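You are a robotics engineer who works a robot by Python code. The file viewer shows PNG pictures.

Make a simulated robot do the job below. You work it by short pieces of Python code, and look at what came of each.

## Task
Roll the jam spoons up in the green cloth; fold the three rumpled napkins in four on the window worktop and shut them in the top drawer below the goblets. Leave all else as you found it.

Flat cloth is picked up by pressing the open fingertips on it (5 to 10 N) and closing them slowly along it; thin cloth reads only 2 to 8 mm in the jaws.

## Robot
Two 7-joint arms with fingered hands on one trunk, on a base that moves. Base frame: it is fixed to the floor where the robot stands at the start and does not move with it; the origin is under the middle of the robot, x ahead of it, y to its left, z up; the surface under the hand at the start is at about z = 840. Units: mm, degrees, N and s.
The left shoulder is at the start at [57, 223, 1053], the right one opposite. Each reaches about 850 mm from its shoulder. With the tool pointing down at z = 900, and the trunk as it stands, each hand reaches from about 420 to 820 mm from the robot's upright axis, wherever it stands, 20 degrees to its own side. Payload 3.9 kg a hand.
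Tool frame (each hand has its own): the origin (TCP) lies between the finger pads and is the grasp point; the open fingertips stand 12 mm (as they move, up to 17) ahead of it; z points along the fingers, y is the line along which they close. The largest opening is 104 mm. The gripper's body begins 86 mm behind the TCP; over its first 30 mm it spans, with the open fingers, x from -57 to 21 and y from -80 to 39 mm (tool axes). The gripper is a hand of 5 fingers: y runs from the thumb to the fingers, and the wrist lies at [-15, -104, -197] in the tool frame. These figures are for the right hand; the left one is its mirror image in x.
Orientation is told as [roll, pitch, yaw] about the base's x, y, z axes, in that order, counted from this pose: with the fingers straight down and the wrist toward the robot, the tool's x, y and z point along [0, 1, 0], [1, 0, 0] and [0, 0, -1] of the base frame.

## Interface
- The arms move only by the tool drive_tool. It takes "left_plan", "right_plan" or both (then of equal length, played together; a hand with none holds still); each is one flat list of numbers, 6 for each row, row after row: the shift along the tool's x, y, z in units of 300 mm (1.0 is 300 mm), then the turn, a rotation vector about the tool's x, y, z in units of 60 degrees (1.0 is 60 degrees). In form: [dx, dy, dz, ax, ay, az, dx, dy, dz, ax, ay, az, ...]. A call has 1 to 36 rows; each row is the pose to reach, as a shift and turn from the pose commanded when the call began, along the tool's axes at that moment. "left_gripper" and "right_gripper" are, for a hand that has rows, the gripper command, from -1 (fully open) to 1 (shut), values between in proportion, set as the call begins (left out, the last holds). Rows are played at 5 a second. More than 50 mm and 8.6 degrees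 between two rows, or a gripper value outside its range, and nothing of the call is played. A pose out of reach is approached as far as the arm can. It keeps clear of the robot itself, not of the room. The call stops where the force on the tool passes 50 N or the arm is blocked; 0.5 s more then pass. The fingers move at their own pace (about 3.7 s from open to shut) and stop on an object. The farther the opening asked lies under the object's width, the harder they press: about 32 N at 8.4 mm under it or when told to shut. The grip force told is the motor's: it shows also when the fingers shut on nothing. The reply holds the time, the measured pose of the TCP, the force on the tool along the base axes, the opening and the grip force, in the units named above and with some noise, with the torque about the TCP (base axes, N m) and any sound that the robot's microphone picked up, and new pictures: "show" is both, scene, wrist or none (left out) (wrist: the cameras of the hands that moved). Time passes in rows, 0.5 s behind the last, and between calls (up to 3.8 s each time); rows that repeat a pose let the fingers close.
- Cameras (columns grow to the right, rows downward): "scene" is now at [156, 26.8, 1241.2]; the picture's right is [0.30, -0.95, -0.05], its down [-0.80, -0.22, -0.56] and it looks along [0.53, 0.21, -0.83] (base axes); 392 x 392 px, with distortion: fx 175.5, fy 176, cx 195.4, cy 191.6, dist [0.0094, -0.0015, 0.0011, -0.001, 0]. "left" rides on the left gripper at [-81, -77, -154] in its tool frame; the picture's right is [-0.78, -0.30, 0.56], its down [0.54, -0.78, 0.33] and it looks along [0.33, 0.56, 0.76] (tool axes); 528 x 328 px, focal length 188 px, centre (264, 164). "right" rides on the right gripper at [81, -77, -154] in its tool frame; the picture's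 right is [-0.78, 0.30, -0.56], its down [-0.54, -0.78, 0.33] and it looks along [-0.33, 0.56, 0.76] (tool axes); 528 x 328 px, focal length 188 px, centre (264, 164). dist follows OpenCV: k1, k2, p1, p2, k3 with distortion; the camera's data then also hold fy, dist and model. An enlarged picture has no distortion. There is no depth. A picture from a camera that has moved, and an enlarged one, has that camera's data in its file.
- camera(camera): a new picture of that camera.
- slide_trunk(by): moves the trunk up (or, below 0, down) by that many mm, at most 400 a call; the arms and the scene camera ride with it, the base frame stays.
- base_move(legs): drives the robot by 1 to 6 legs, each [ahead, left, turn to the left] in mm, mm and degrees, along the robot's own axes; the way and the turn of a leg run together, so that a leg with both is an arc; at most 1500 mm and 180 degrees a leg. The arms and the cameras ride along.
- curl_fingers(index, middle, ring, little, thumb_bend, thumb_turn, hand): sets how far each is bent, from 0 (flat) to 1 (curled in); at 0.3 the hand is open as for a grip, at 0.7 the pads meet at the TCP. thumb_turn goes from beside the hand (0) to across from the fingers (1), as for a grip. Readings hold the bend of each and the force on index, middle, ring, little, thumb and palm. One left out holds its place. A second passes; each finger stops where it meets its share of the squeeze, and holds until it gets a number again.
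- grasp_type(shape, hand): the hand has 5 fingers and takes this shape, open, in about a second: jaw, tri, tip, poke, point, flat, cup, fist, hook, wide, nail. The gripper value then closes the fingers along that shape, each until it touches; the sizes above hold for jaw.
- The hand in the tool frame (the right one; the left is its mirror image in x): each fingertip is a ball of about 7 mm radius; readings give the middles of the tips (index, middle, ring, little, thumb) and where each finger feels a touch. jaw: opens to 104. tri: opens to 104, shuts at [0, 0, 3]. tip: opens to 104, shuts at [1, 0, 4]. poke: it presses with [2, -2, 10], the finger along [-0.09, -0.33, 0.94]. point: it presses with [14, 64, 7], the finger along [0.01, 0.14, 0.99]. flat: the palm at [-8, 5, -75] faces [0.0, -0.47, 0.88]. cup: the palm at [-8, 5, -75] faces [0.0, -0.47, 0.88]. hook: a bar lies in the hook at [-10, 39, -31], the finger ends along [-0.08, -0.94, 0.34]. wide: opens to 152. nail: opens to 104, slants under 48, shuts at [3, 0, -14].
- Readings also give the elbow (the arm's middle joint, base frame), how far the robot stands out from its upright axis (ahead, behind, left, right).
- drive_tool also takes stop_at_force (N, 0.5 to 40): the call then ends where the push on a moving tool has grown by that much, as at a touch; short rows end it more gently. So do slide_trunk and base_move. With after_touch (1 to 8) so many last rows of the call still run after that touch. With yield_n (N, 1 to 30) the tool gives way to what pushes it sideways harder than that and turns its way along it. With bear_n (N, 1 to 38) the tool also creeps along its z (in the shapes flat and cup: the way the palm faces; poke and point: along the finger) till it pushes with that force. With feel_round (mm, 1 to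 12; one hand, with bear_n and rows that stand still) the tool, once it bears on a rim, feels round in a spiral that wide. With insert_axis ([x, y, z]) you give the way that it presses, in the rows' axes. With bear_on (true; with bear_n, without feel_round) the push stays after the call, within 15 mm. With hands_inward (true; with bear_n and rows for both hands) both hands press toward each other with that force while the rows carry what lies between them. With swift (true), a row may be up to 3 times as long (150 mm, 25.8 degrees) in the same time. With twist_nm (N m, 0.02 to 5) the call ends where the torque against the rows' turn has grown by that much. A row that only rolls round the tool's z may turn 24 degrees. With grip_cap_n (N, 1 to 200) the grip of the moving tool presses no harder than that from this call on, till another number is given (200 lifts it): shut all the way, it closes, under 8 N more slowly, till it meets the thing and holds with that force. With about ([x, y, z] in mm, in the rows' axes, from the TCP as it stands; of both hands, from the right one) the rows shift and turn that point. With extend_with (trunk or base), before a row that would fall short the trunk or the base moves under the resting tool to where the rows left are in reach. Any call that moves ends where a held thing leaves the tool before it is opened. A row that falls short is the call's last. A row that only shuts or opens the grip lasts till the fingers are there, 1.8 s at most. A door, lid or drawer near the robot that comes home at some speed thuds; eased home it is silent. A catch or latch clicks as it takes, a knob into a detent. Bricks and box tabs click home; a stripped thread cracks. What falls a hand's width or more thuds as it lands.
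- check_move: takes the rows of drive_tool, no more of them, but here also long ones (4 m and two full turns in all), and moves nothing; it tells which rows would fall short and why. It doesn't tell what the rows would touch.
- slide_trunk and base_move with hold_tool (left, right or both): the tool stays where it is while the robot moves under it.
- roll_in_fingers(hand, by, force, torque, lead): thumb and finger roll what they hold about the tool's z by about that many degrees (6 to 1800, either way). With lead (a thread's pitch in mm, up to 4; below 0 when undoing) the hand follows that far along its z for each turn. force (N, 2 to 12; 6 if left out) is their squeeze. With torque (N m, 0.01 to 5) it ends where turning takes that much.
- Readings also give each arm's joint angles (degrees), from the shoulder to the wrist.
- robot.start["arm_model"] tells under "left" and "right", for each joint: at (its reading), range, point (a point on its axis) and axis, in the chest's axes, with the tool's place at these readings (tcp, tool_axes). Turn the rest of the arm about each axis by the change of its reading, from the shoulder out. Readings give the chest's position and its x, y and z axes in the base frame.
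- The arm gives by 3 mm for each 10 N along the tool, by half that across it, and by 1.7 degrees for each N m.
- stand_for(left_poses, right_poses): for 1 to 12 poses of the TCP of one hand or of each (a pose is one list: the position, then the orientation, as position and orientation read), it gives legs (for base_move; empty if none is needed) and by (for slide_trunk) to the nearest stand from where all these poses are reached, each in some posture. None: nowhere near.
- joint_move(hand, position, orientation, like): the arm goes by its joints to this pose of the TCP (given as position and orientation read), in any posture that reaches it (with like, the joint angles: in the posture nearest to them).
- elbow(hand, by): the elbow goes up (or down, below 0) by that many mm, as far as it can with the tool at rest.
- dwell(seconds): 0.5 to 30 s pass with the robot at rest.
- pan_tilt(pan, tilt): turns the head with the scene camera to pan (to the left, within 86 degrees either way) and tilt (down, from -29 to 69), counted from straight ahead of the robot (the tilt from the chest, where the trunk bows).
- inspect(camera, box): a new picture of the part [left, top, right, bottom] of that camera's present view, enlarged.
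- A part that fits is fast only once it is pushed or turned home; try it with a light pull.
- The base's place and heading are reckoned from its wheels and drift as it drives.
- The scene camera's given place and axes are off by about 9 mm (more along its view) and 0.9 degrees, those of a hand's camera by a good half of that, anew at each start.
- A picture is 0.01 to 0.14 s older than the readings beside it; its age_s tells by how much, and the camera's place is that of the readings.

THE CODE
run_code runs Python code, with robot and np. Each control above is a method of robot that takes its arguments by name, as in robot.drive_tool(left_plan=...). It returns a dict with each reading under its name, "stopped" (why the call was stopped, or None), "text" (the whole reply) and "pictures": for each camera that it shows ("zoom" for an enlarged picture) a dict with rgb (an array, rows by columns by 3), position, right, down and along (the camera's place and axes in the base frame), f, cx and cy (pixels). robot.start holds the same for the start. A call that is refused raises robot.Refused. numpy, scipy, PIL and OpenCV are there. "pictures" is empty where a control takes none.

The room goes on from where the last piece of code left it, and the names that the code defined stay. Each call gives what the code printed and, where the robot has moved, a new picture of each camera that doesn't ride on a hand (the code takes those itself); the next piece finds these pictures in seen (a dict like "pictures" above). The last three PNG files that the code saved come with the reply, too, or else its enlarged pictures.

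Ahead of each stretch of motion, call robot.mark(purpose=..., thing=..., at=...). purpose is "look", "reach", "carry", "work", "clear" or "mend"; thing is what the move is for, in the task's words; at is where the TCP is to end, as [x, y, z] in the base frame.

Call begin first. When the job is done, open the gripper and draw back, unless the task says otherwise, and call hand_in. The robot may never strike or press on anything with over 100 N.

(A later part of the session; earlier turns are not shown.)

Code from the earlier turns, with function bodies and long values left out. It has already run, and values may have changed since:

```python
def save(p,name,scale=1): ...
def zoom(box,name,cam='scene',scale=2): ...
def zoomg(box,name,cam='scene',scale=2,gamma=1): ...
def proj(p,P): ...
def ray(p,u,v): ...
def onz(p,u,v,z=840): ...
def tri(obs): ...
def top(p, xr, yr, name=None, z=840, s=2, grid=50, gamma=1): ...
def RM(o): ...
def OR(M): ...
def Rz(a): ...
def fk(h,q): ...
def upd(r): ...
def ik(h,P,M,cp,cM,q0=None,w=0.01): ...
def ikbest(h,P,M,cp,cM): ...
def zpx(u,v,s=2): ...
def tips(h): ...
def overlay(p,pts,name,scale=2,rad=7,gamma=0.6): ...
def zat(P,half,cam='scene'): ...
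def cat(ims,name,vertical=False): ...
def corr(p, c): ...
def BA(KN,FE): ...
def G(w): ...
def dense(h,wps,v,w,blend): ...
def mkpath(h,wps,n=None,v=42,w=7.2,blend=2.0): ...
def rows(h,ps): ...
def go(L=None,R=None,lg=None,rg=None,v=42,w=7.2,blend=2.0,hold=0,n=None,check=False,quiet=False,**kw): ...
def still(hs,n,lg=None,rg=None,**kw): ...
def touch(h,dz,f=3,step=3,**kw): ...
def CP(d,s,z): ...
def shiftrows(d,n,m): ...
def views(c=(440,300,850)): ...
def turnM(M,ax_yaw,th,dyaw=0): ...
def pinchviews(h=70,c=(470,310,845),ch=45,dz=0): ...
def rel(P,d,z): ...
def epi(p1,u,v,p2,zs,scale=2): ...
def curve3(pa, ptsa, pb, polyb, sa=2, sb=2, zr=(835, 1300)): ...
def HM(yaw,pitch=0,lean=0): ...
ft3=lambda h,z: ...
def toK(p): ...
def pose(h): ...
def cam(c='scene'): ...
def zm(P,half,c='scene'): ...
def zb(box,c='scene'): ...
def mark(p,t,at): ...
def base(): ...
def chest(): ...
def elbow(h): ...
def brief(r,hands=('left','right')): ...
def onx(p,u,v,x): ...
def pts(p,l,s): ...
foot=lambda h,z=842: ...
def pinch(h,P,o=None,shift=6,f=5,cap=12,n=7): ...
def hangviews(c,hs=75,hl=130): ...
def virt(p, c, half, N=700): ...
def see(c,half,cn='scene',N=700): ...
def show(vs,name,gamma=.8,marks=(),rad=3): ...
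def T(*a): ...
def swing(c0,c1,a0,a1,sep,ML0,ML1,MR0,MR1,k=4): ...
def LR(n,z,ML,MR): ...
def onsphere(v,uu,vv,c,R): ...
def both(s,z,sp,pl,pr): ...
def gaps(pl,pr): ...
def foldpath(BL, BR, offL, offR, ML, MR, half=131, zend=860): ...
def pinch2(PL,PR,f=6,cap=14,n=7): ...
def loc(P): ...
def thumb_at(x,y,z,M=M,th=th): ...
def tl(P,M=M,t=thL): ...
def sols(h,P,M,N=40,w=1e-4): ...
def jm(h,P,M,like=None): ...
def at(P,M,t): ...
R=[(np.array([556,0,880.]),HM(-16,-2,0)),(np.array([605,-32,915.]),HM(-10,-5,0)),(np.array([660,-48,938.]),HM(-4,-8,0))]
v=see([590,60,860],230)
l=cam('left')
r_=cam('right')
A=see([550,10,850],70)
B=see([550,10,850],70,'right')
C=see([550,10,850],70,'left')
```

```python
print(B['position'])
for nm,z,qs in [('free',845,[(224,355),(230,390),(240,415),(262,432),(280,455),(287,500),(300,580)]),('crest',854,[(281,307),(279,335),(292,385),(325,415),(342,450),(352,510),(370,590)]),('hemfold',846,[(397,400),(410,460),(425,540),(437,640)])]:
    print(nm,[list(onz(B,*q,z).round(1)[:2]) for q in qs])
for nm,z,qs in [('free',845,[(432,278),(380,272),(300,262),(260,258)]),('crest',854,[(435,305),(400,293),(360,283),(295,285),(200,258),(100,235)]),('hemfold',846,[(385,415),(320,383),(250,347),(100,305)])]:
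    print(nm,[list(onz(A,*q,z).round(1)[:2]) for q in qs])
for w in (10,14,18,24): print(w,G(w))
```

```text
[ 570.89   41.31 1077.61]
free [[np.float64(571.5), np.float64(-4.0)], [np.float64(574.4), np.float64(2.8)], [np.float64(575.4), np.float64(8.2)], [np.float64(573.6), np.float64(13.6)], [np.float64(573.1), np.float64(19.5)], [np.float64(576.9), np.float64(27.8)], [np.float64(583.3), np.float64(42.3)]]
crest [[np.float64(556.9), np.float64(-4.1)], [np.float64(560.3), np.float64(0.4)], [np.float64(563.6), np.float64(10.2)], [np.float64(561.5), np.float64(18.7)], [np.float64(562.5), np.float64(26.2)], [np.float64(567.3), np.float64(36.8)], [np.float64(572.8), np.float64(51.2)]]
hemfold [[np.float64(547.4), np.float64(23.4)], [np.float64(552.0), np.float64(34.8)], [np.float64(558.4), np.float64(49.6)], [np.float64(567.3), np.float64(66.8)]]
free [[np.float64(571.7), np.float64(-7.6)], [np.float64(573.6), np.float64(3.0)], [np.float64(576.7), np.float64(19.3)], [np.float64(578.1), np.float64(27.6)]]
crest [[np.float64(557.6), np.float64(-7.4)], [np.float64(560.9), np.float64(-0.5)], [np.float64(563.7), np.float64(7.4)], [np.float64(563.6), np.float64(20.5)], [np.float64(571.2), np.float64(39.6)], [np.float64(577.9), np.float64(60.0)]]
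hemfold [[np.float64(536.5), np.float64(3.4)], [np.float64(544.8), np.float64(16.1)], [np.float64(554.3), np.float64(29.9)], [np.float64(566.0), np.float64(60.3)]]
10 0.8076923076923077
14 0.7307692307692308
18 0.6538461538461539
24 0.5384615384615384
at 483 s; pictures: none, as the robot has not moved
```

```python
mark('work','purple napkin',[562,200,920])
L=[(np.array([603,197,948.]),HM(-4,-8,0)),(np.array([562,200,920.]),HM(0,-10,0))]
c=go(L=L,v=24,check=True,quiet=True)
if 'every row' in c['text']:
    r=go(L=L,v=24)
    v=see([560,70,860],200)
    A=see([550,0,850],80); B=see([560,0,850],80,'right'); C=see([550,0,850],90,'left')
    show([v],'a.png',0.7); show([A,B],'b.png',0.6); show([cam('left'),cam('right')],'c.png',0.7)
else: print(c['text'])
```

```text
7 rows; every row is in reach
left fingertips at the last pose, as now bent (base frame): [[-271.0, 530.0, 916.0], [-287.0, 530.0, 916.0], [-303.0, 508.0, 983.0], [-314.0, 504.0, 989.0], [-281.0, 521.0, 915.0]]
t 485.1 stopped: None
  left [561.73 200.59 920.  ] [ -0.  -10.2  -0.1] F [-0.29 -0.56  0.3 ] w 0.0 gf 9.7 gap 14.5 elbow [ 302.  493. 1115.]
at 485 s; pictures: scene, a.png, b.png, c.png
```

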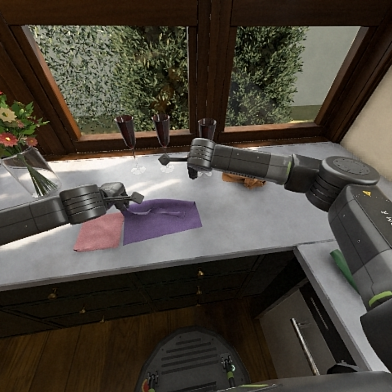

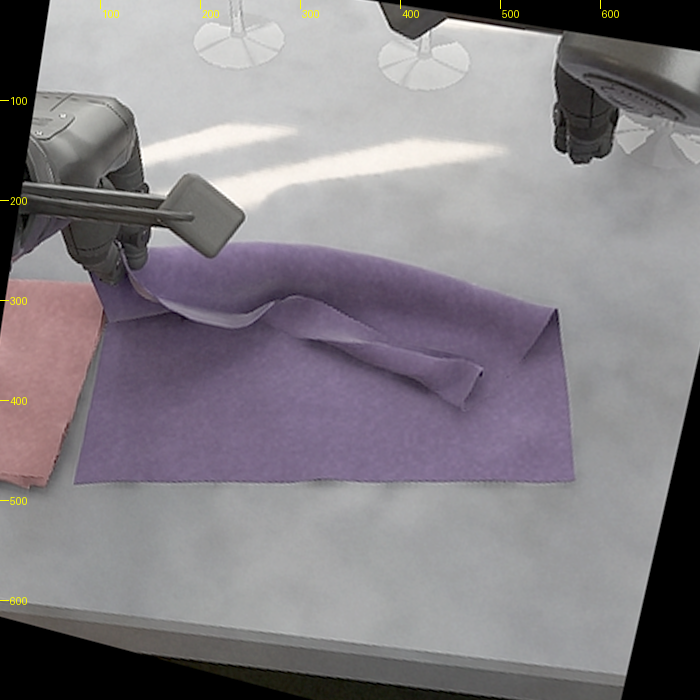

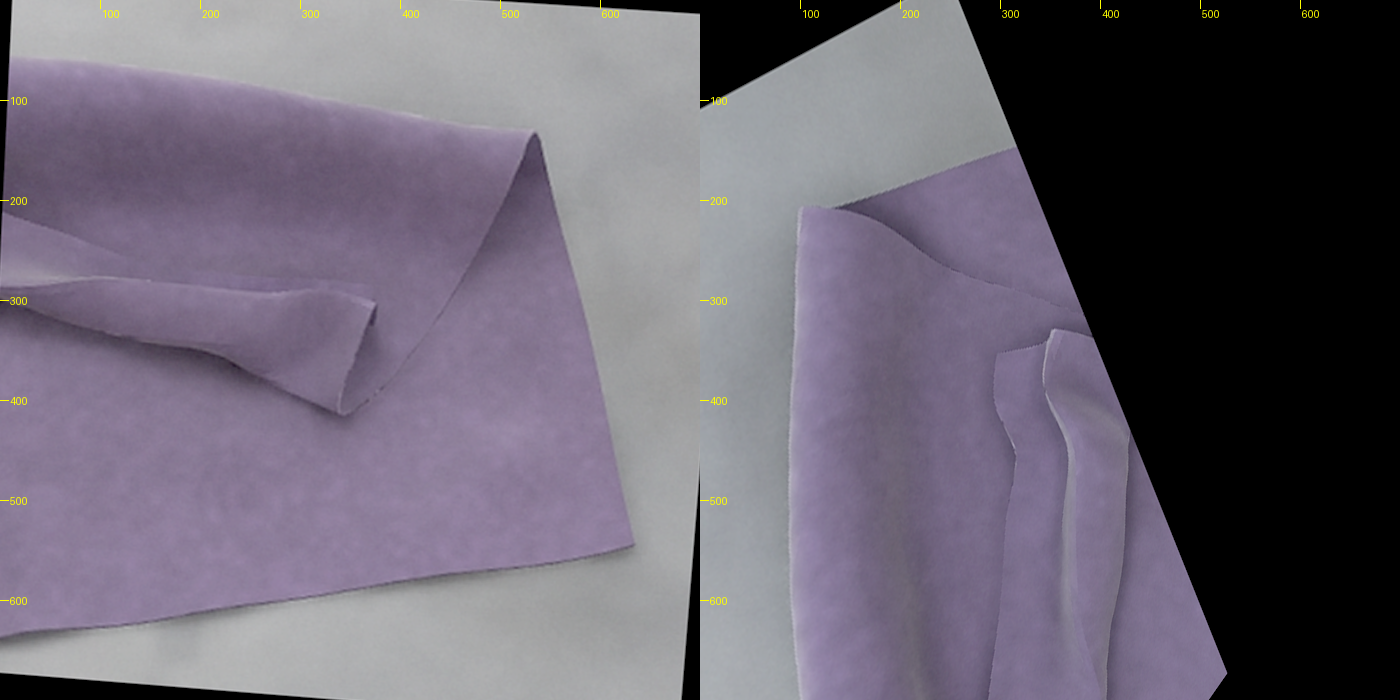

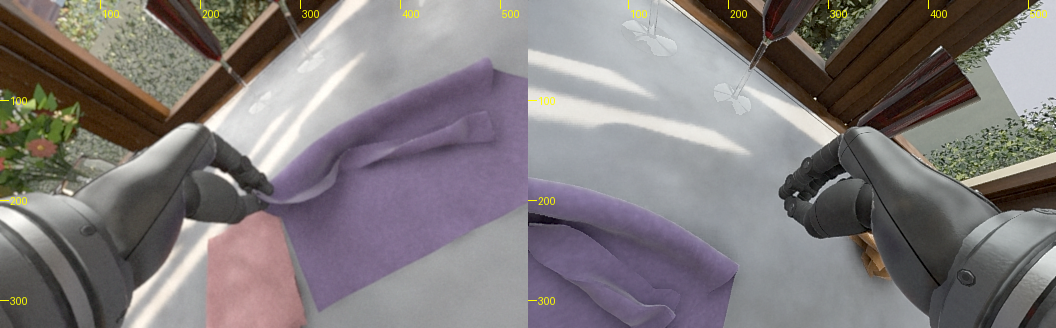

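```python
print('crest end',T((A,376,303),(B,352,329)))
print('tip',T((A,368,283),(B,298,353)))
print('bottom right',onz(A,633,546,841))
print('hemfold',onz(A,345,414,844))
# side edge of the top layer
ptsA=[(345,414),(380,388),(410,355),(440,315),(465,268),(490,215),(510,170),(525,142),(535,132),(542,145),(550,180),(570,265),(600,400)]
polyB=[(385,312),(340,295),(290,280),(250,265),(215,243),(185,222),(150,210),(120,207),(101,208)]
try:
    cv=curve3(A,ptsA[:9],B,polyB,1,1,(838,885))
    print(cv)
except Exception as e: print(e)
for z in (850,856,862,868): print(z,onz(A,535,132,z),onz(B,101,208,z),onz(B,130,208,z))
C=see([600,-30,850],60,'left'); show([C],'a.png',0.6)
D=see([590,190,870],90); show([D],'b.png',0.6)
E=see([590,190,870],90,'right'); show([E],'c.png',0.6)
```

```text
crest end (array([558.77,  -5.08, 854.95]), array([1.6, 1.6]))
tip (array([571.84,  -4.28, 846.1 ]), array([1.4, 1.4]))
bottom right [498.74 -59.81 841.  ]
hemfold [536.22   1.82 844.  ]
[(array([540.48,   1.58, 838.13]), np.float64(55.5)), (array([547.48,  -6.92, 838.08]), np.float64(10.0)), (array([556.42, -14.51, 838.37]), np.float64(0.7)), (array([567.88, -22.41, 838.3 ]), np.float64(2.7)), (array([579.2 , -29.15, 841.46]), np.float64(0.6)), (array([586.79, -35.37, 851.56]), np.float64(0.6)), (array([595.4 , -40.64, 857.49]), np.float64(0.1)), (array([606.59, -45.41, 854.51]), np.float64(0.2)), (array([608.14, -47.88, 856.2 ]), np.float64(13.2))]
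850 [613.61 -48.73 850.  ] [608.04 -47.32 850.  ] [601.45 -45.62 850.  ]
856 [608.32 -47.91 856.  ] [607.05 -44.97 856.  ] [600.63 -43.31 856.  ]
862 [603.03 -47.08 862.  ] [606.07 -42.63 862.  ] [599.82 -41.01 862.  ]
868 [597.74 -46.26 868.  ] [605.08 -40.28 868.  ] [599.01 -38.71 868.  ]
at 485 s; pictures: a.png, b.png, c.png
```

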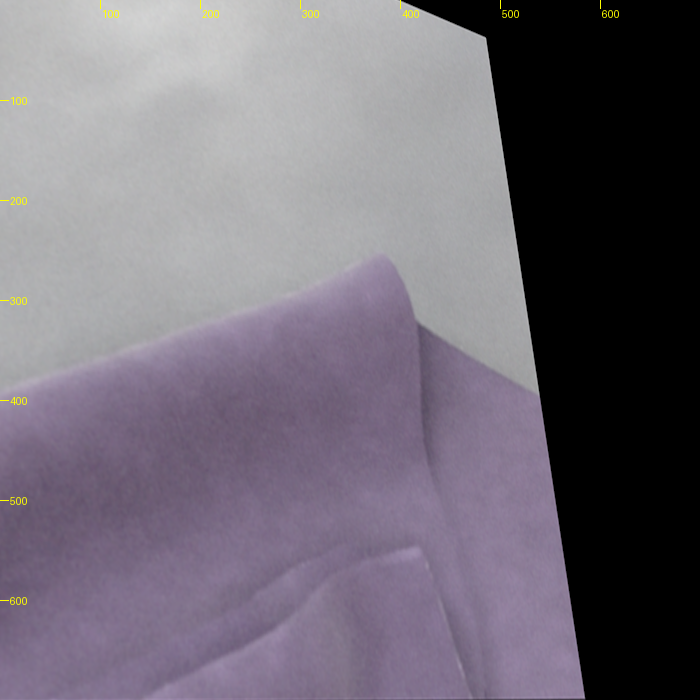

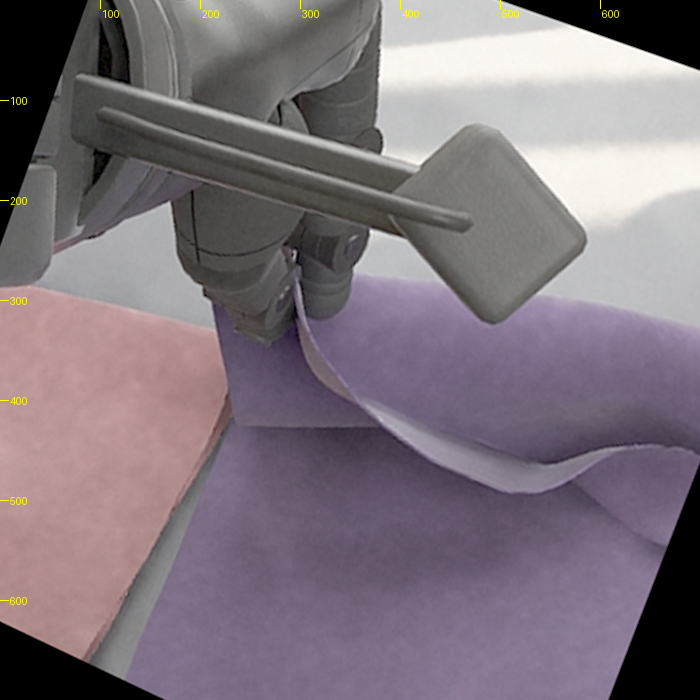

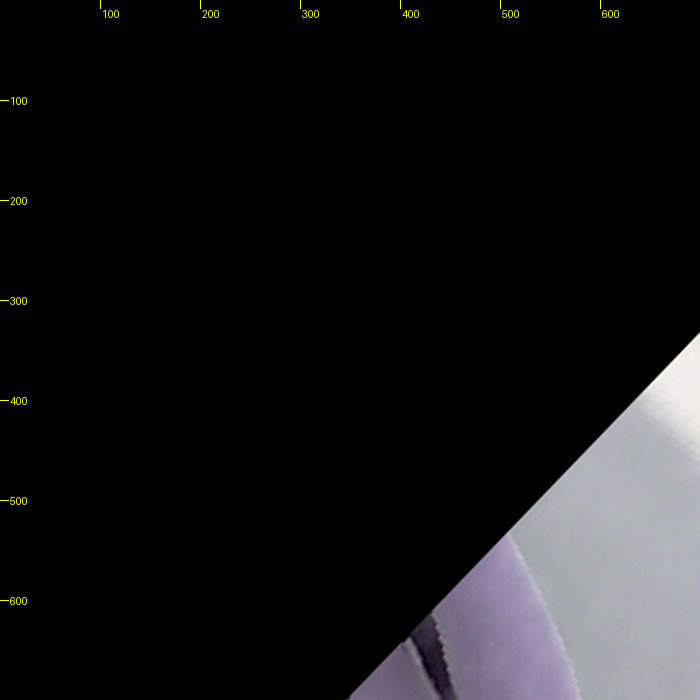

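```python
mark('work','purple napkin',[486,198,862])
L=[(np.array([520,199,885.]),HM(2,-18,0)),(np.array([486,198,861.]),HM(4,-24,0))]
R=[(np.array([612,-28,900.]),HM(-8,0,0))]
c=go(L=L,R=R,v=20,check=True,quiet=True)
if 'every row' in c['text']:
    r=go(L=L,R=R,v=20,rg=G(32))
    v=see([560,70,860],200)
    show([v],'a.png',0.7); show([cam('left'),cam('right')],'c.png',0.7)
    B=see([600,-20,850],70,'right'); C=see([600,-20,850],70,'left'); show([B,C],'b.png',0.6)
else: print(c['text'])
```

```text
7 rows; every row is in reach
left fingertips at the last pose, as now bent (base frame): [[-258.0, 457.0, 858.0], [-275.0, 456.0, 858.0], [-284.0, 417.0, 919.0], [-295.0, 411.0, 924.0], [-267.0, 448.0, 855.0]]
right fingertips at the last pose, as now bent (base frame): [[-71.0, 613.0, 896.0], [-51.0, 612.0, 896.0], [-36.0, 604.0, 961.0], [-25.0, 603.0, 967.0], [-62.0, 605.0, 899.0]]
t 487.0 stopped: None
  left [485.64 197.37 861.  ] [ -0.1 -23.6   4. ] F [-0.09 -0.59  0.4 ] w 0.0 gf 10.1 gap 14.9 elbow [ 277.  496. 1055.]
  right [612.07 -28.01 899.7 ] [ 0.  -0.1 -7.8] F [ 0.66 -0.3   0.1 ] w 31.6 gf 0.1 gap 48.0 elbow [ 371. -300. 1113.]
at 487 s; pictures: scene, a.png, c.png, b.png
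```

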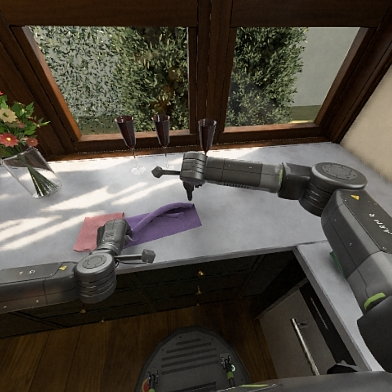

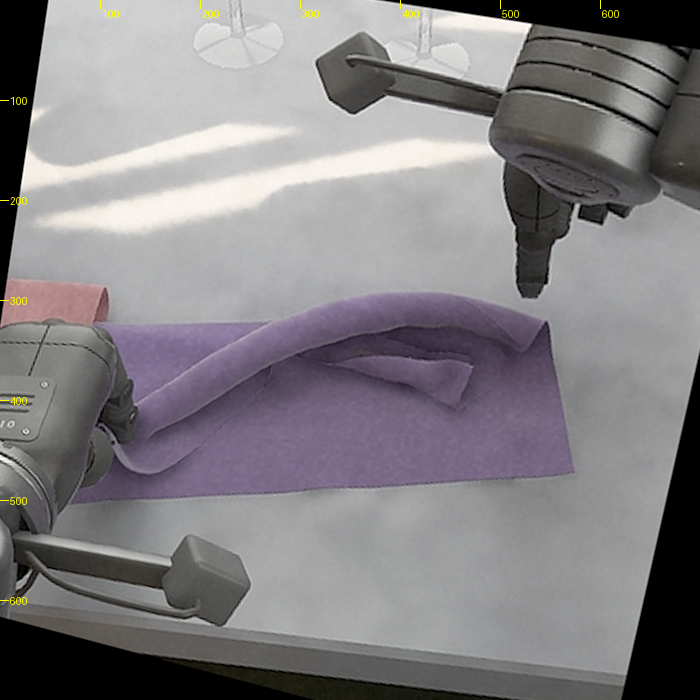

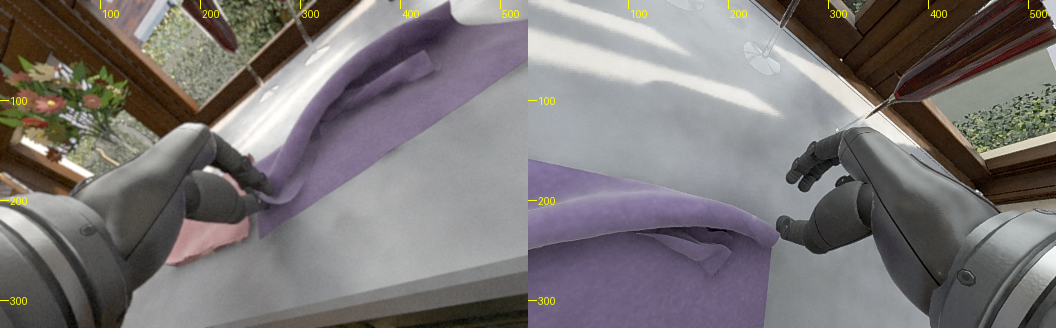

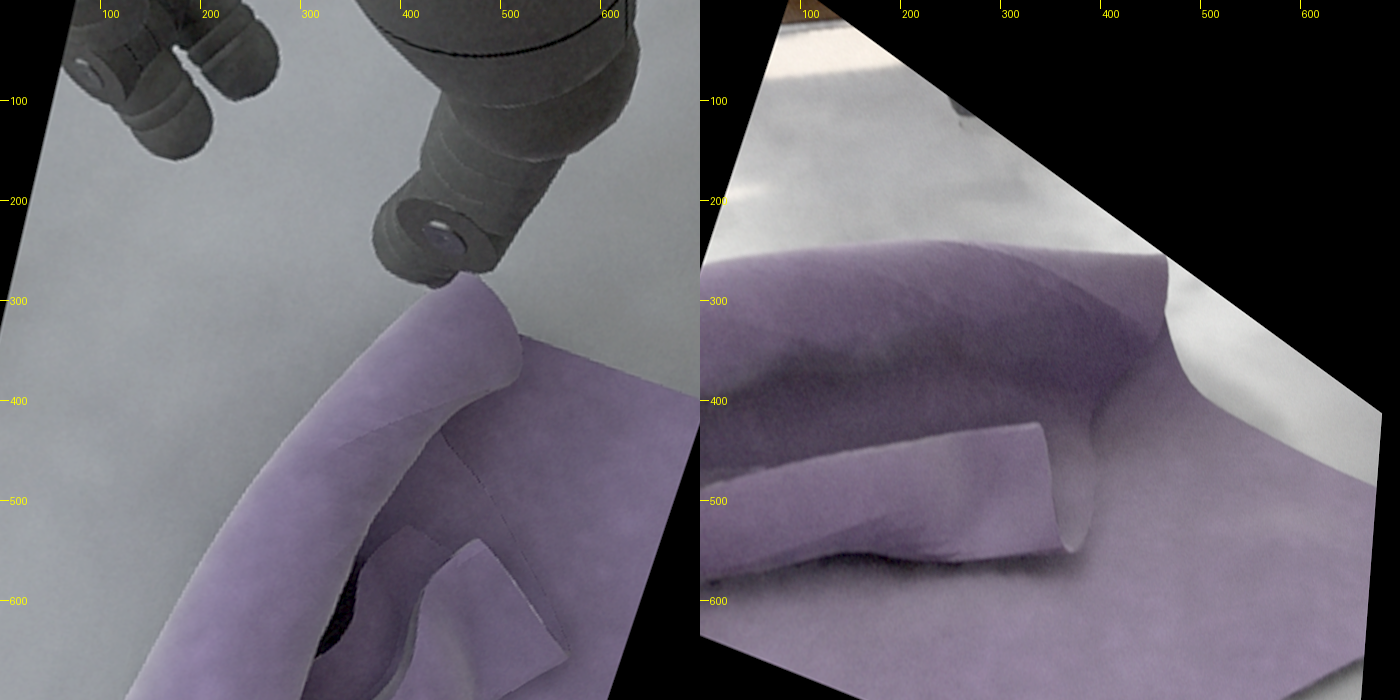

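```python
print('top end',T((B,470,272),(C,466,257)))
A=see([590,-20,850],70)
D=see([560,180,850],90)
E=see([580,170,850],100,'right')
show([A],'a.png',0.6); show([D],'b.png',0.6); show([E],'c.png',0.6)
print(tips('right'))
for q in [(470,272),(500,295),(520,340),(518,375),(470,403),(440,432),(380,515),(350,580)]: print(q,onz(B,*q,860))
for q in [(440,290),(380,340),(310,410),(240,490),(170,620)]: print('far',q,onz(B,*q,858))
```

```text
top end (array([583.77, -36.33, 872.08]), array([0.2, 0.2]))
[[636.   -22.11 895.74]
 [633.69 -39.76 895.34]
 [601.78 -52.34 955.49]
 [599.93 -62.08 962.29]
 [588.06 -24.32 896.76]]
(470, 272) [586.25 -42.77 860.  ]
(500, 295) [578.77 -41.35 860.  ]
(520, 340) [570.85 -34.74 860.  ]
(518, 375) [567.71 -28.04 860.  ]
(470, 403) [572.58 -18.28 860.  ]
(440, 432) [574.43 -10.31 860.  ]
(380, 515) [575.6    9.02 860.  ]
(350, 580) [573.97  21.73 860.  ]
far (440, 290) [589.67 -37.19 858.  ]
far (380, 340) [594.02 -21.52 858.  ]
far (310, 410) [597.57  -2.08 858.  ]
far (240, 490) [599.84  17.81 858.  ]
far (170, 620) [596.84  43.52 858.  ]
at 487 s; pictures: a.png, b.png, c.png
```

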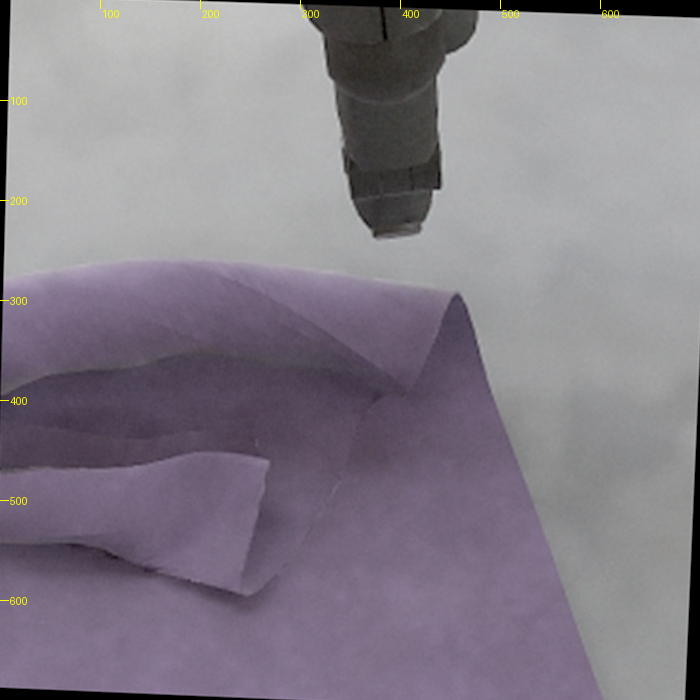

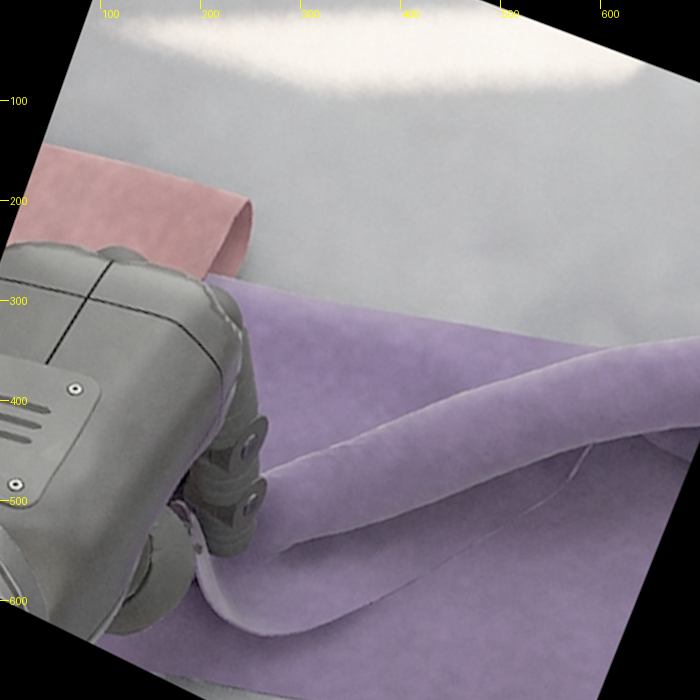

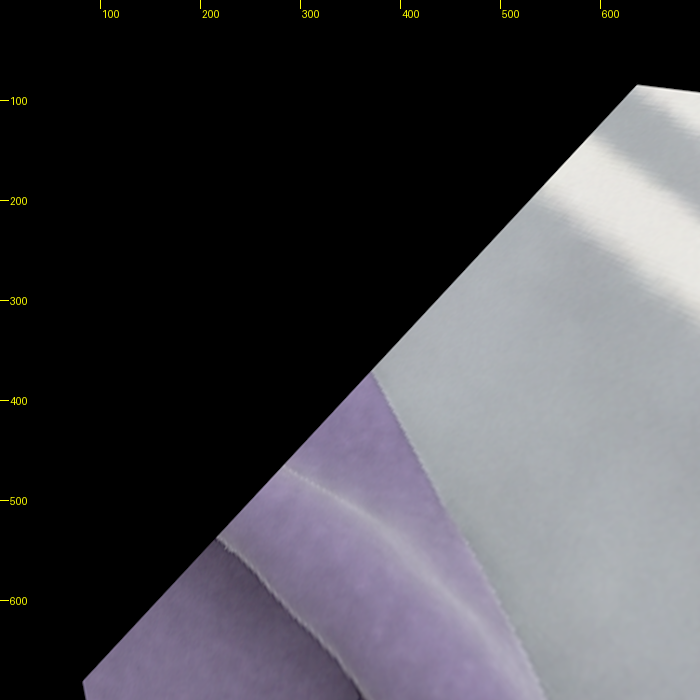

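```python
p=cam('scene')
top(p,(420,660),(-100,260),'a.png',841,2.6,20,0.7)
l=cam('left')
F=see([500,200,850],70,'left'); show([F],'b.png',0.6)
print(onz(D,215,277,842),onz(D,600,347,842))
print(tips('left'))
```

```text
[576.94 224.98 842.  ] [590.47 121.59 842.  ]
[[489.68 188.53 858.69]
 [489.77 206.08 858.68]
 [455.   220.3  918.57]
 [450.53 231.43 923.49]
 [480.58 199.62 854.71]]
at 487 s; pictures: a.png, b.png
```

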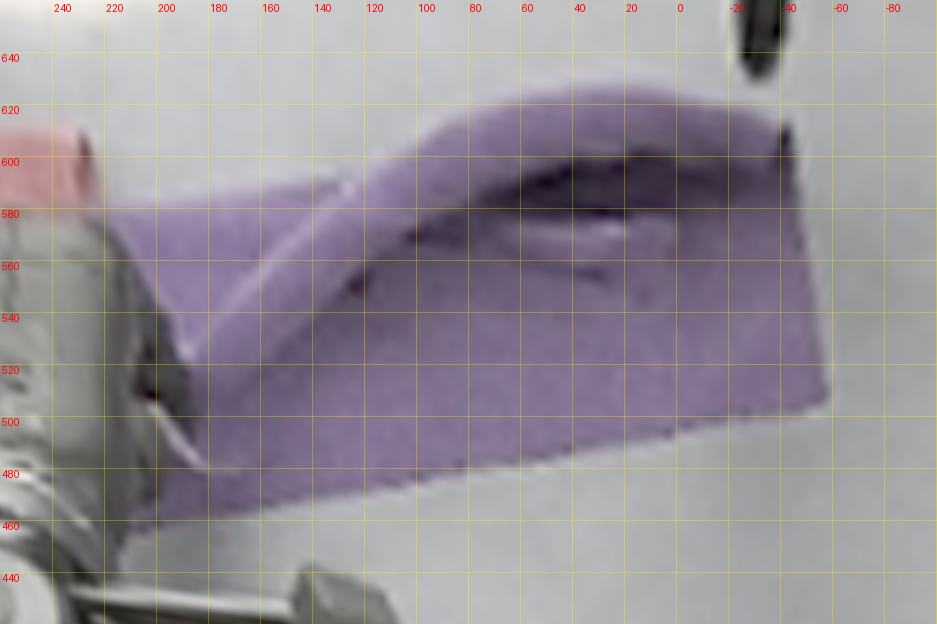

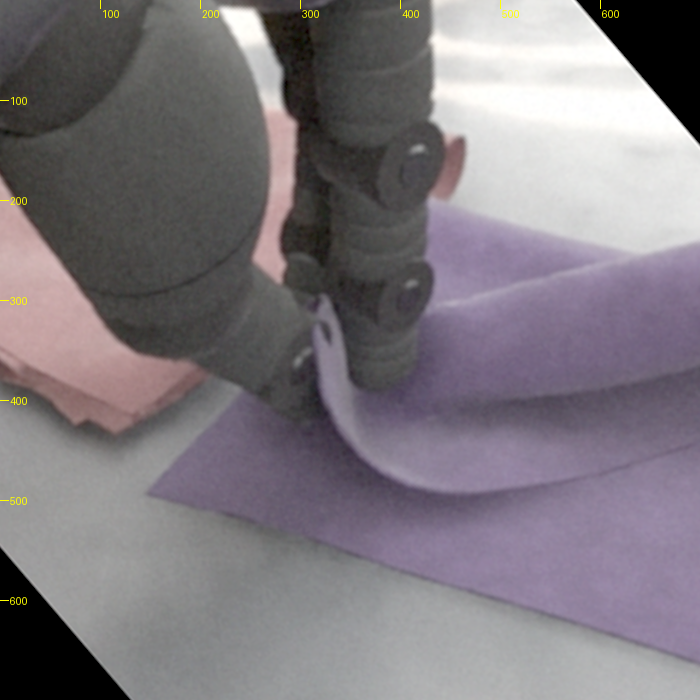

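```python
print('crest end',T((B,480,540),(C,340,424)),T((B,480,540),(A,268,461)))
print('hemfold',T((B,568,657),(C,372,552)),T((B,568,657),(A,248,597)))
print('apex',T((B,470,272),(A,458,293)))
print('overhang',T((B,515,380),(A,410,390)), T((B,515,380),(C,455,345)))
print('tip',onz(B,410,527,846))
print('foot',onz(C,495,393,842),onz(B,520,335,845))
```

```text
crest end (array([558.52,   2.61, 856.57]), array([0., 0.])) (array([559.2 ,   0.22, 854.1 ]), array([1.6, 1.6]))
hemfold (array([534.97,   9.28, 845.77]), array([0.5, 0.5])) (array([535.51,   6.82, 842.71]), array([2.2, 2.2]))
apex (array([585.5 , -39.76, 868.34]), array([1.6, 1.6]))
overhang (array([568.44, -28.32, 860.58]), array([1.8, 1.8])) (array([567.54, -25.33, 862.46]), array([0.3, 0.3]))
tip [571.56   4.06 846.  ]
foot [583.88 -44.47 842.  ] [573.17 -43.46 845.  ]
at 487 s; pictures: none, as the robot has not moved
```

```python
mark('mend','purple napkin',[582,-19,859])
R=[(np.array([586,-20,888.]),HM(-10,0,0)),(np.array([582,-19,859.]),HM(-10,0,0))]
c=go(R=R,v=14,check=True,quiet=True)
if 'every row' in c['text']:
    r=go(R=R,v=14)
    B=see([582,-19,858],50,'right'); C=see([582,-19,858],50,'left'); show([B,C],'a.png',0.6)
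    r=still(['right'],7,rg=1,grip_cap_n=14)
    B=see([582,-19,858],50,'right'); C=see([582,-19,858],50,'left'); show([B,C],'b.png',0.6)
    print(tips('right'))
```

```text
7 rows; every row is in reach
right fingertips at the last pose, as now bent (base frame): [[-74.0, 601.0, 855.0], [-56.0, 601.0, 855.0], [-41.0, 571.0, 915.0], [-30.0, 569.0, 921.0], [-67.0, 554.0, 856.0]]
t 488.8 stopped: None
  right [581.54 -19.16 859.  ] [ 0.1  0.  -9.8] F [ 0.56 -0.29  0.3 ] w 31.6 gf 0.1 gap 48.0 elbow [ 367. -299. 1092.]
t 492.1 stopped: None
  right [581.54 -19.16 859.2 ] [ 0.1  0.  -9.8] F [ 0.28 -0.14  0.6 ] w 0.0 gf 13.8 gap 13.9 elbow [ 367. -299. 1092.]
[[587.26 -10.7  854.62]
 [583.66 -30.38 854.48]
 [572.96 -42.96 924.26]
 [569.29 -54.81 927.94]
 [576.1  -18.92 854.7 ]]
at 492 s; pictures: scene, a.png, b.png
```

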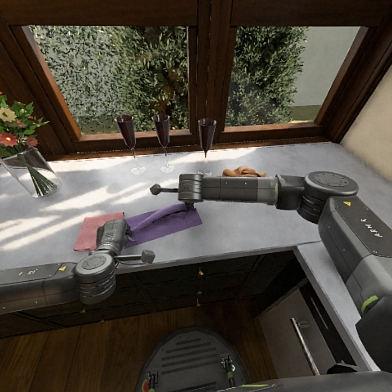

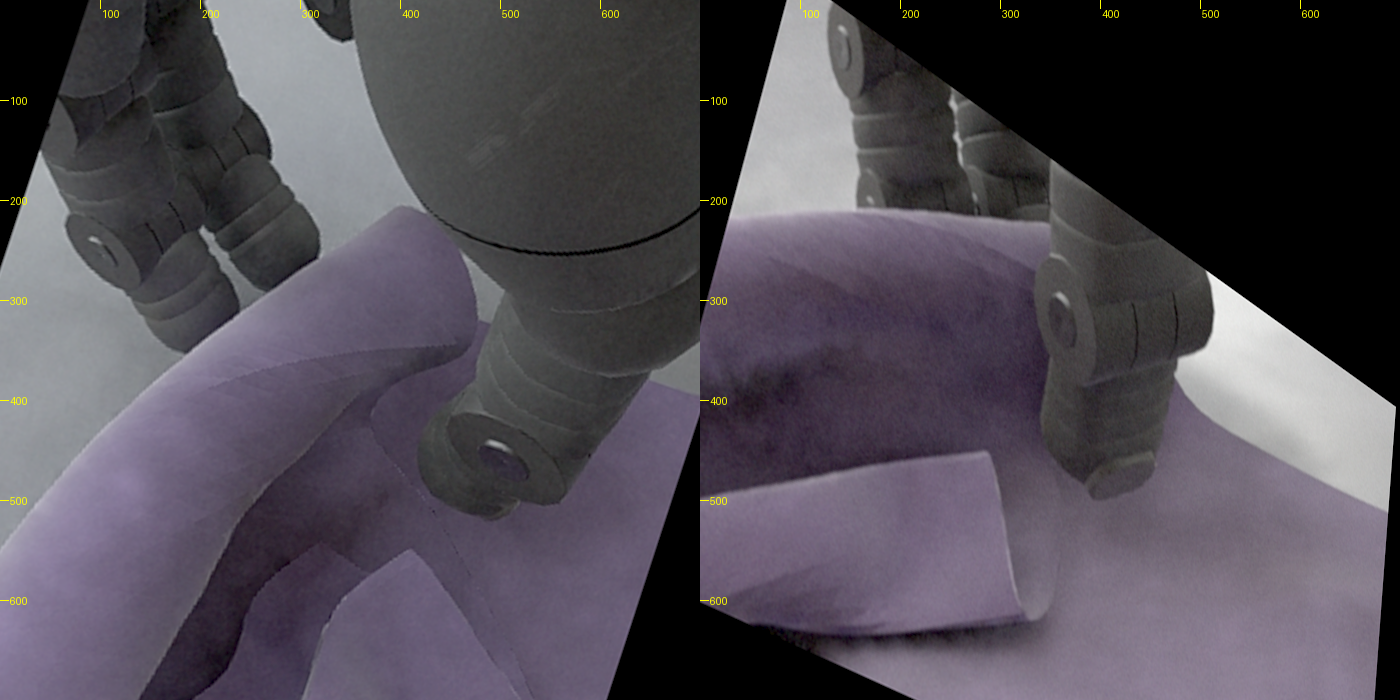

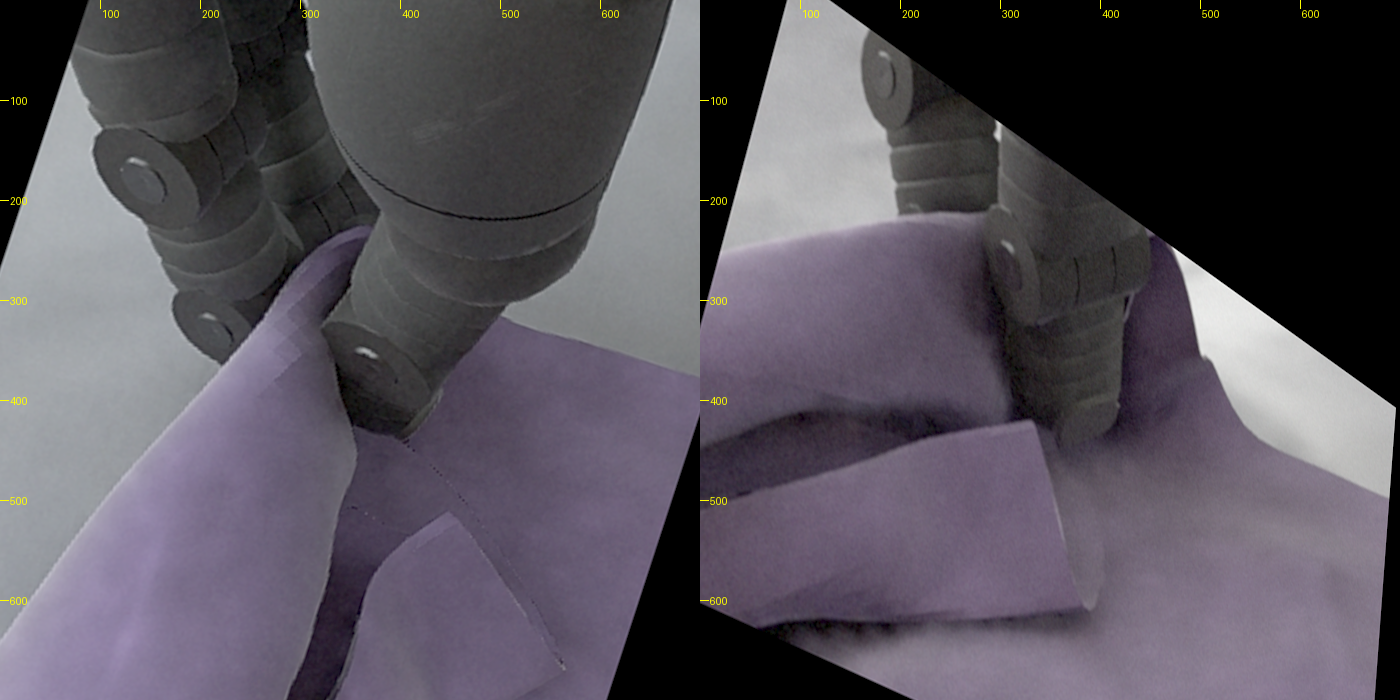

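```python
mark('mend','purple napkin',[592,-52,862])
L=[(np.array([497,145,862.]),HM(-2,-24,0))]
R=[(np.array([592,-52,862.]),HM(-4,0,0))]
c=go(L=L,R=R,v=14,check=True,quiet=True)
if 'every row' in c['text']:
    r=go(L=L,R=R,v=14)
    v=see([550,60,860],190)
    show([v],'a.png',0.7)
    D=see([570,170,850],70); F=see([570,170,850],70,'left'); show([D,F],'b.png',0.6)
    show([cam('left'),cam('right')],'c.png',0.7)
```

```text
6 rows; every row is in reach
left fingertips at the last pose, as now bent (base frame): [[-207.0, 475.0, 859.0], [-224.0, 474.0, 860.0], [-237.0, 438.0, 920.0], [-248.0, 434.0, 925.0], [-217.0, 466.0, 856.0]]
right fingertips at the last pose, as now bent (base frame): [[-44.0, 597.0, 858.0], [-24.0, 598.0, 857.0], [-9.0, 590.0, 927.0], [3.0, 590.0, 932.0], [-33.0, 587.0, 858.0]]
t 493.7 stopped: None
  left [497.78 144.03 862.3 ] [ -0.1 -23.7  -2. ] F [-0.36 -1.06  0.2 ] w 0.0 gf 10.0 gap 14.9 elbow [ 305.  464. 1047.]
  right [592.09 -51.75 862.2 ] [ 0.1  0.3 -4.2] F [ 0.58 -0.19  0.3 ] w 0.0 gf 13.8 gap 13.9 elbow [ 355. -330. 1098.]
at 494 s; pictures: scene, a.png, b.png, c.png
```

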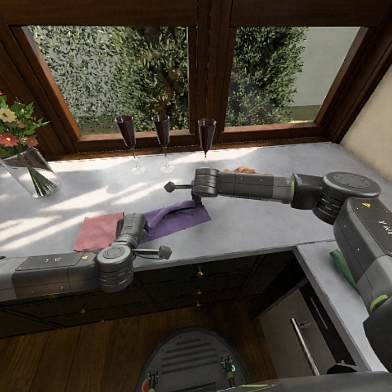

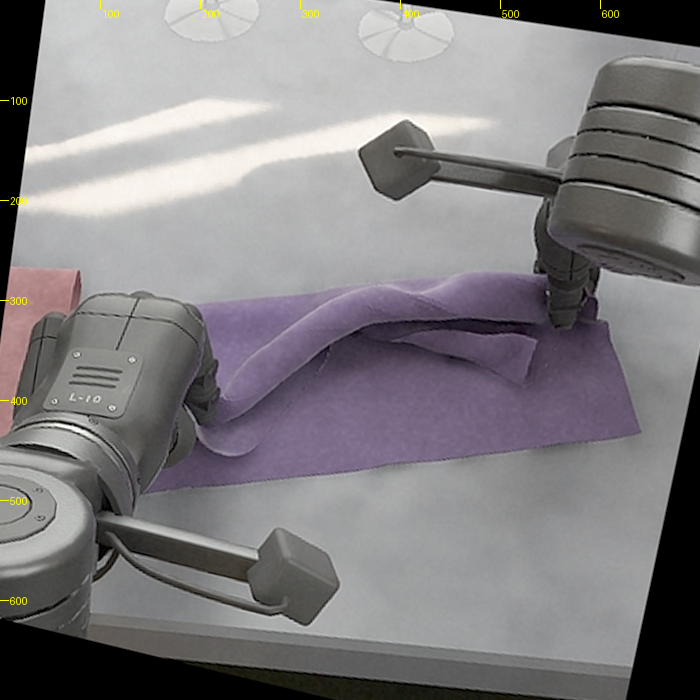

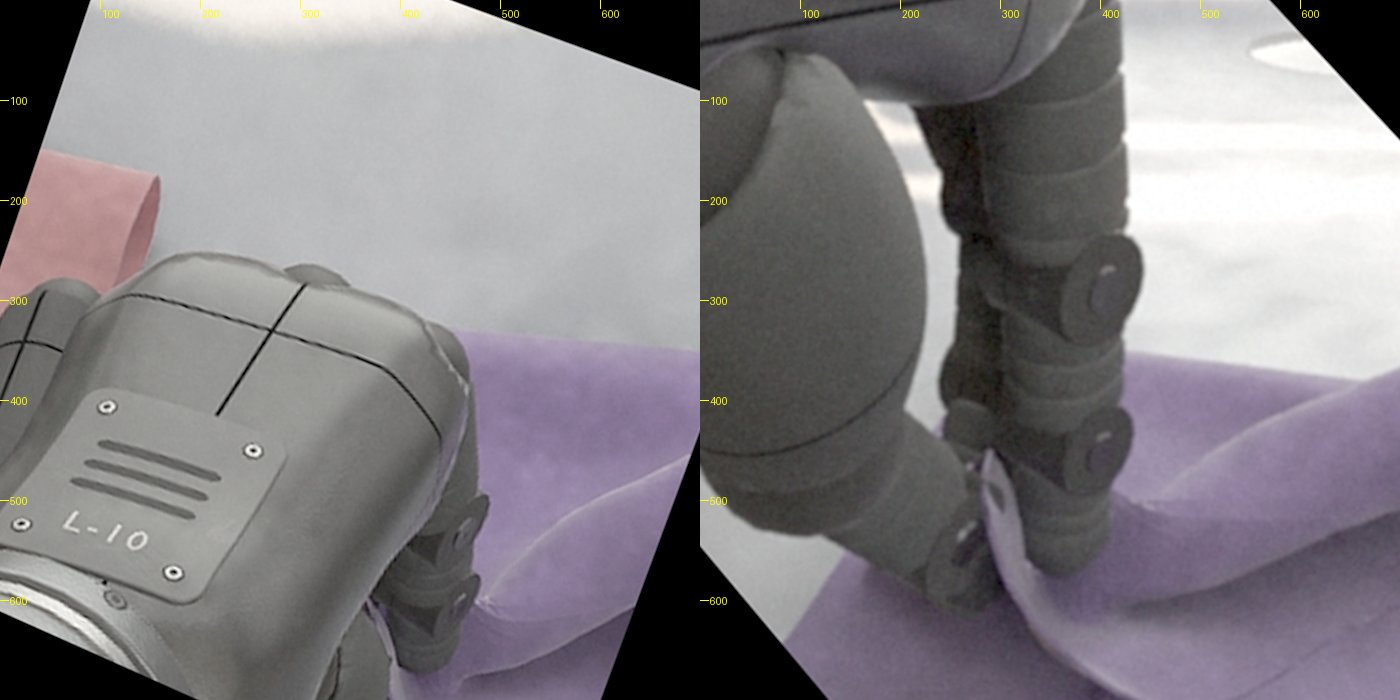

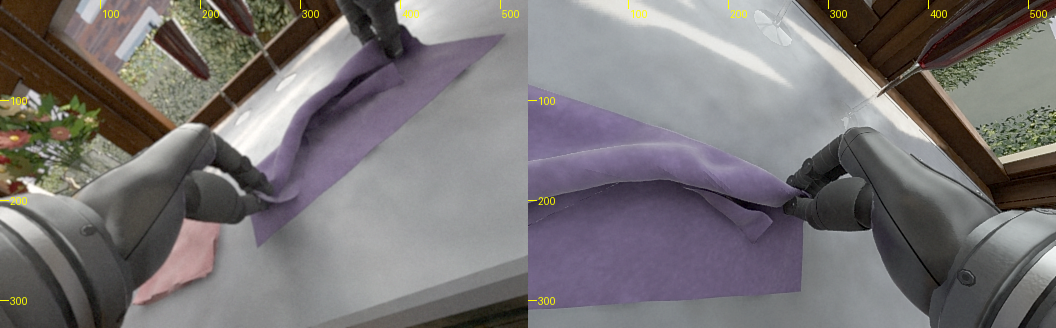

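```python
mark('reach','purple napkin',[556,172,900])
r=still(['left'],2,lg=G(14))
L=[(np.array([494,146,895.]),HM(0,-18,0)),(np.array([556,172,903.]),HM(8,0,0))]
c=go(L=L,v=18,check=True,quiet=True)
if 'every row' in c['text']:
    r=go(L=L,v=18,lg=G(30))
    v=see([550,60,860],190)
    show([v],'a.png',0.7)
    D=see([530,170,850],90); F=see([530,170,850],90,'left'); show([D,F],'b.png',0.6)
    show([cam('left'),cam('right')],'c.png',0.7)
```

```text
t 494.9 stopped: None
  left [497.51 144.27 862.2 ] [ -0.2 -23.7  -2.1] F [-0.13 -0.89  0.5 ] w 14.3 gf 0.0 gap 30.2 elbow [ 304.  466. 1047.]
8 rows; every row is in reach
left fingertips at the last pose, as now bent (base frame): [[-247.0, 540.0, 899.0], [-264.0, 535.0, 900.0], [-273.0, 510.0, 960.0], [-283.0, 506.0, 966.0], [-247.0, 510.0, 900.0]]
t 497.0 stopped: None
  left [555.57 171.88 903.9 ] [ 0.1 -0.3  8. ] F [-0.73 -0.8   0.  ] w 29.7 gf 0.1 gap 45.6 elbow [ 334.  452. 1101.]
at 497 s; pictures: scene, a.png, b.png, c.png
```

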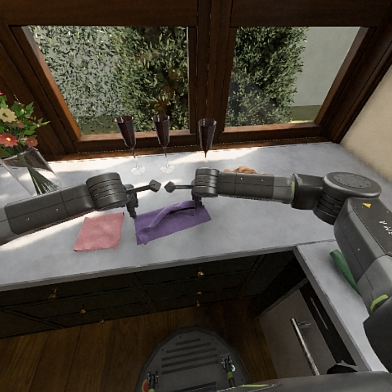

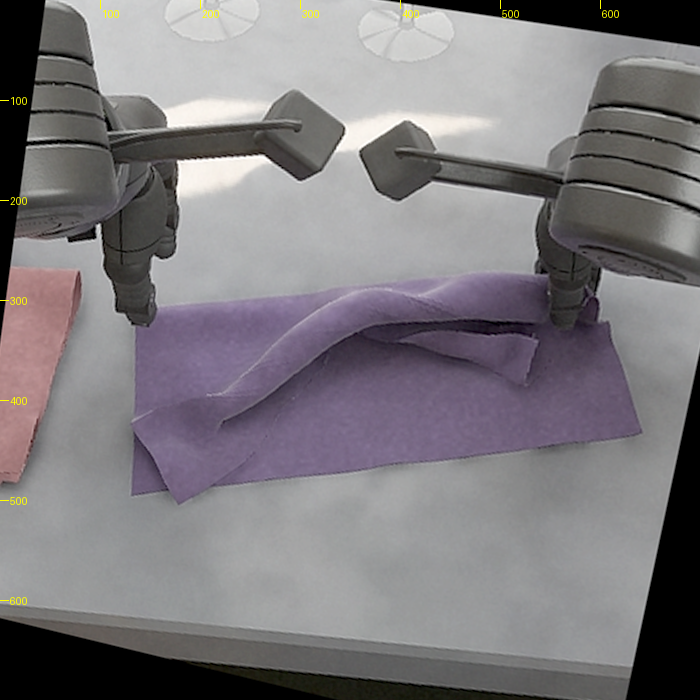

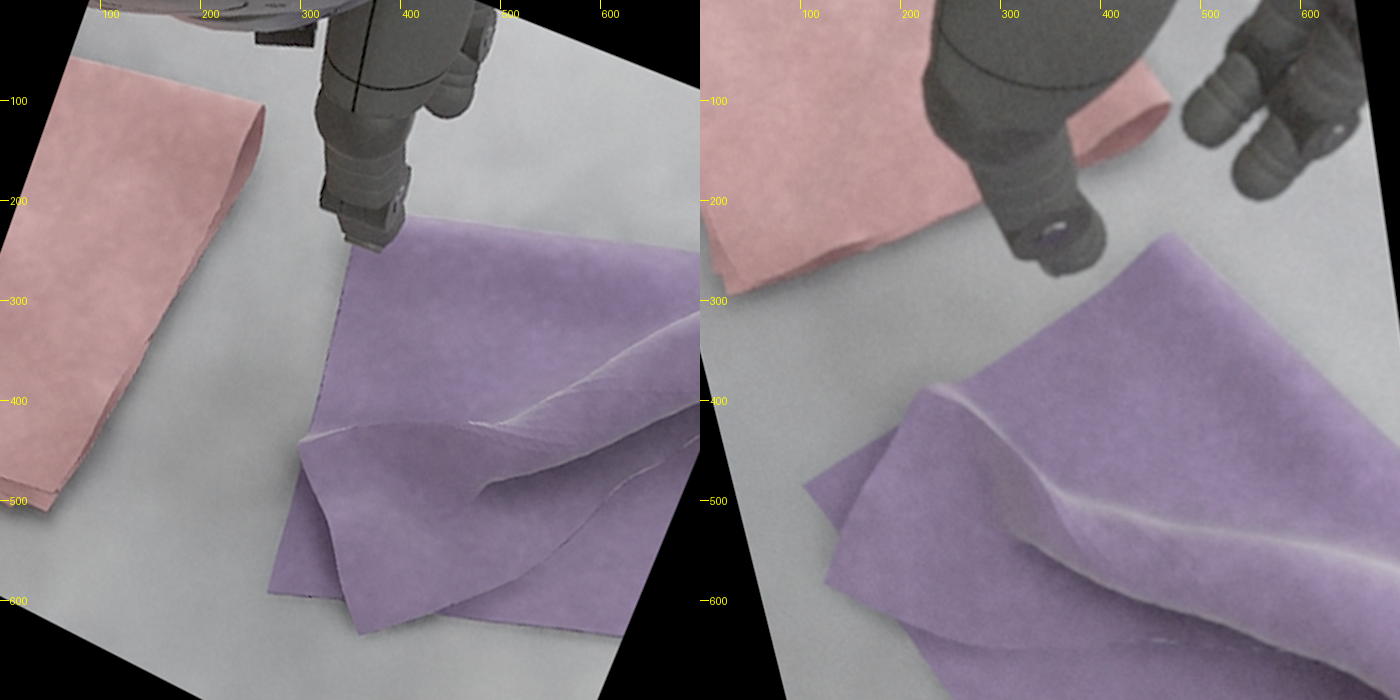

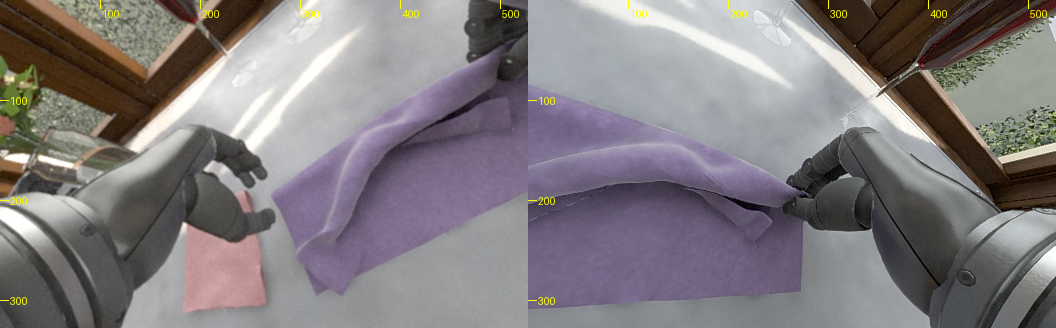

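```python
print('BL',T((F,103,485),(D,268,592)),onz(F,103,485,841))
print('TL',T((F,125,581),(D,360,634)))
print('wave',T((F,225,387),(D,298,441)))
for z in (843,847,851,855):
    print(z,onz(F,470,233,z),onz(F,690,440,z),'|',onz(D,410,215,z),onz(D,690,250,z))
print('side',onz(F,400,300,843),onz(F,270,383,843),onz(D,345,280,843))
print(tips('left'))
```

```text
BL (array([459.95, 165.28, 841.47]), array([1.5, 1.5])) [460.15 167.08 841.  ]
TL (array([456.93, 140.34, 841.25]), array([1.7, 1.7]))
wave (array([496.65, 171.54, 853.41]), array([1., 1.]))
843 [578.68 191.49 843.  ] [597.66 112.28 843.  ] | [584.06 173.43 843.  ] [599.75  99.02 843.  ]
847 [576.9  189.33 847.  ] [595.53 111.6  847.  ] | [580.81 172.3  847.  ] [596.38  98.45 847.  ]
851 [575.13 187.17 851.  ] [593.41 110.93 851.  ] | [577.55 171.16 851.  ] [593.    97.87 851.  ]
855 [573.36 185.01 855.  ] [591.28 110.25 855.  ] | [574.3  170.02 855.  ] [589.63  97.29 855.  ]
side [550.63 180.75 843.  ] [508.62 173.5  843.  ] [556.42 181.58 843.  ]
[[578.58 166.34 900.4 ]
 [576.01 183.25 899.83]
 [544.43 195.87 959.7 ]
 [542.9  206.55 965.22]
 [533.01 168.72 900.18]]
at 497 s; pictures: none, as the robot has not moved
```

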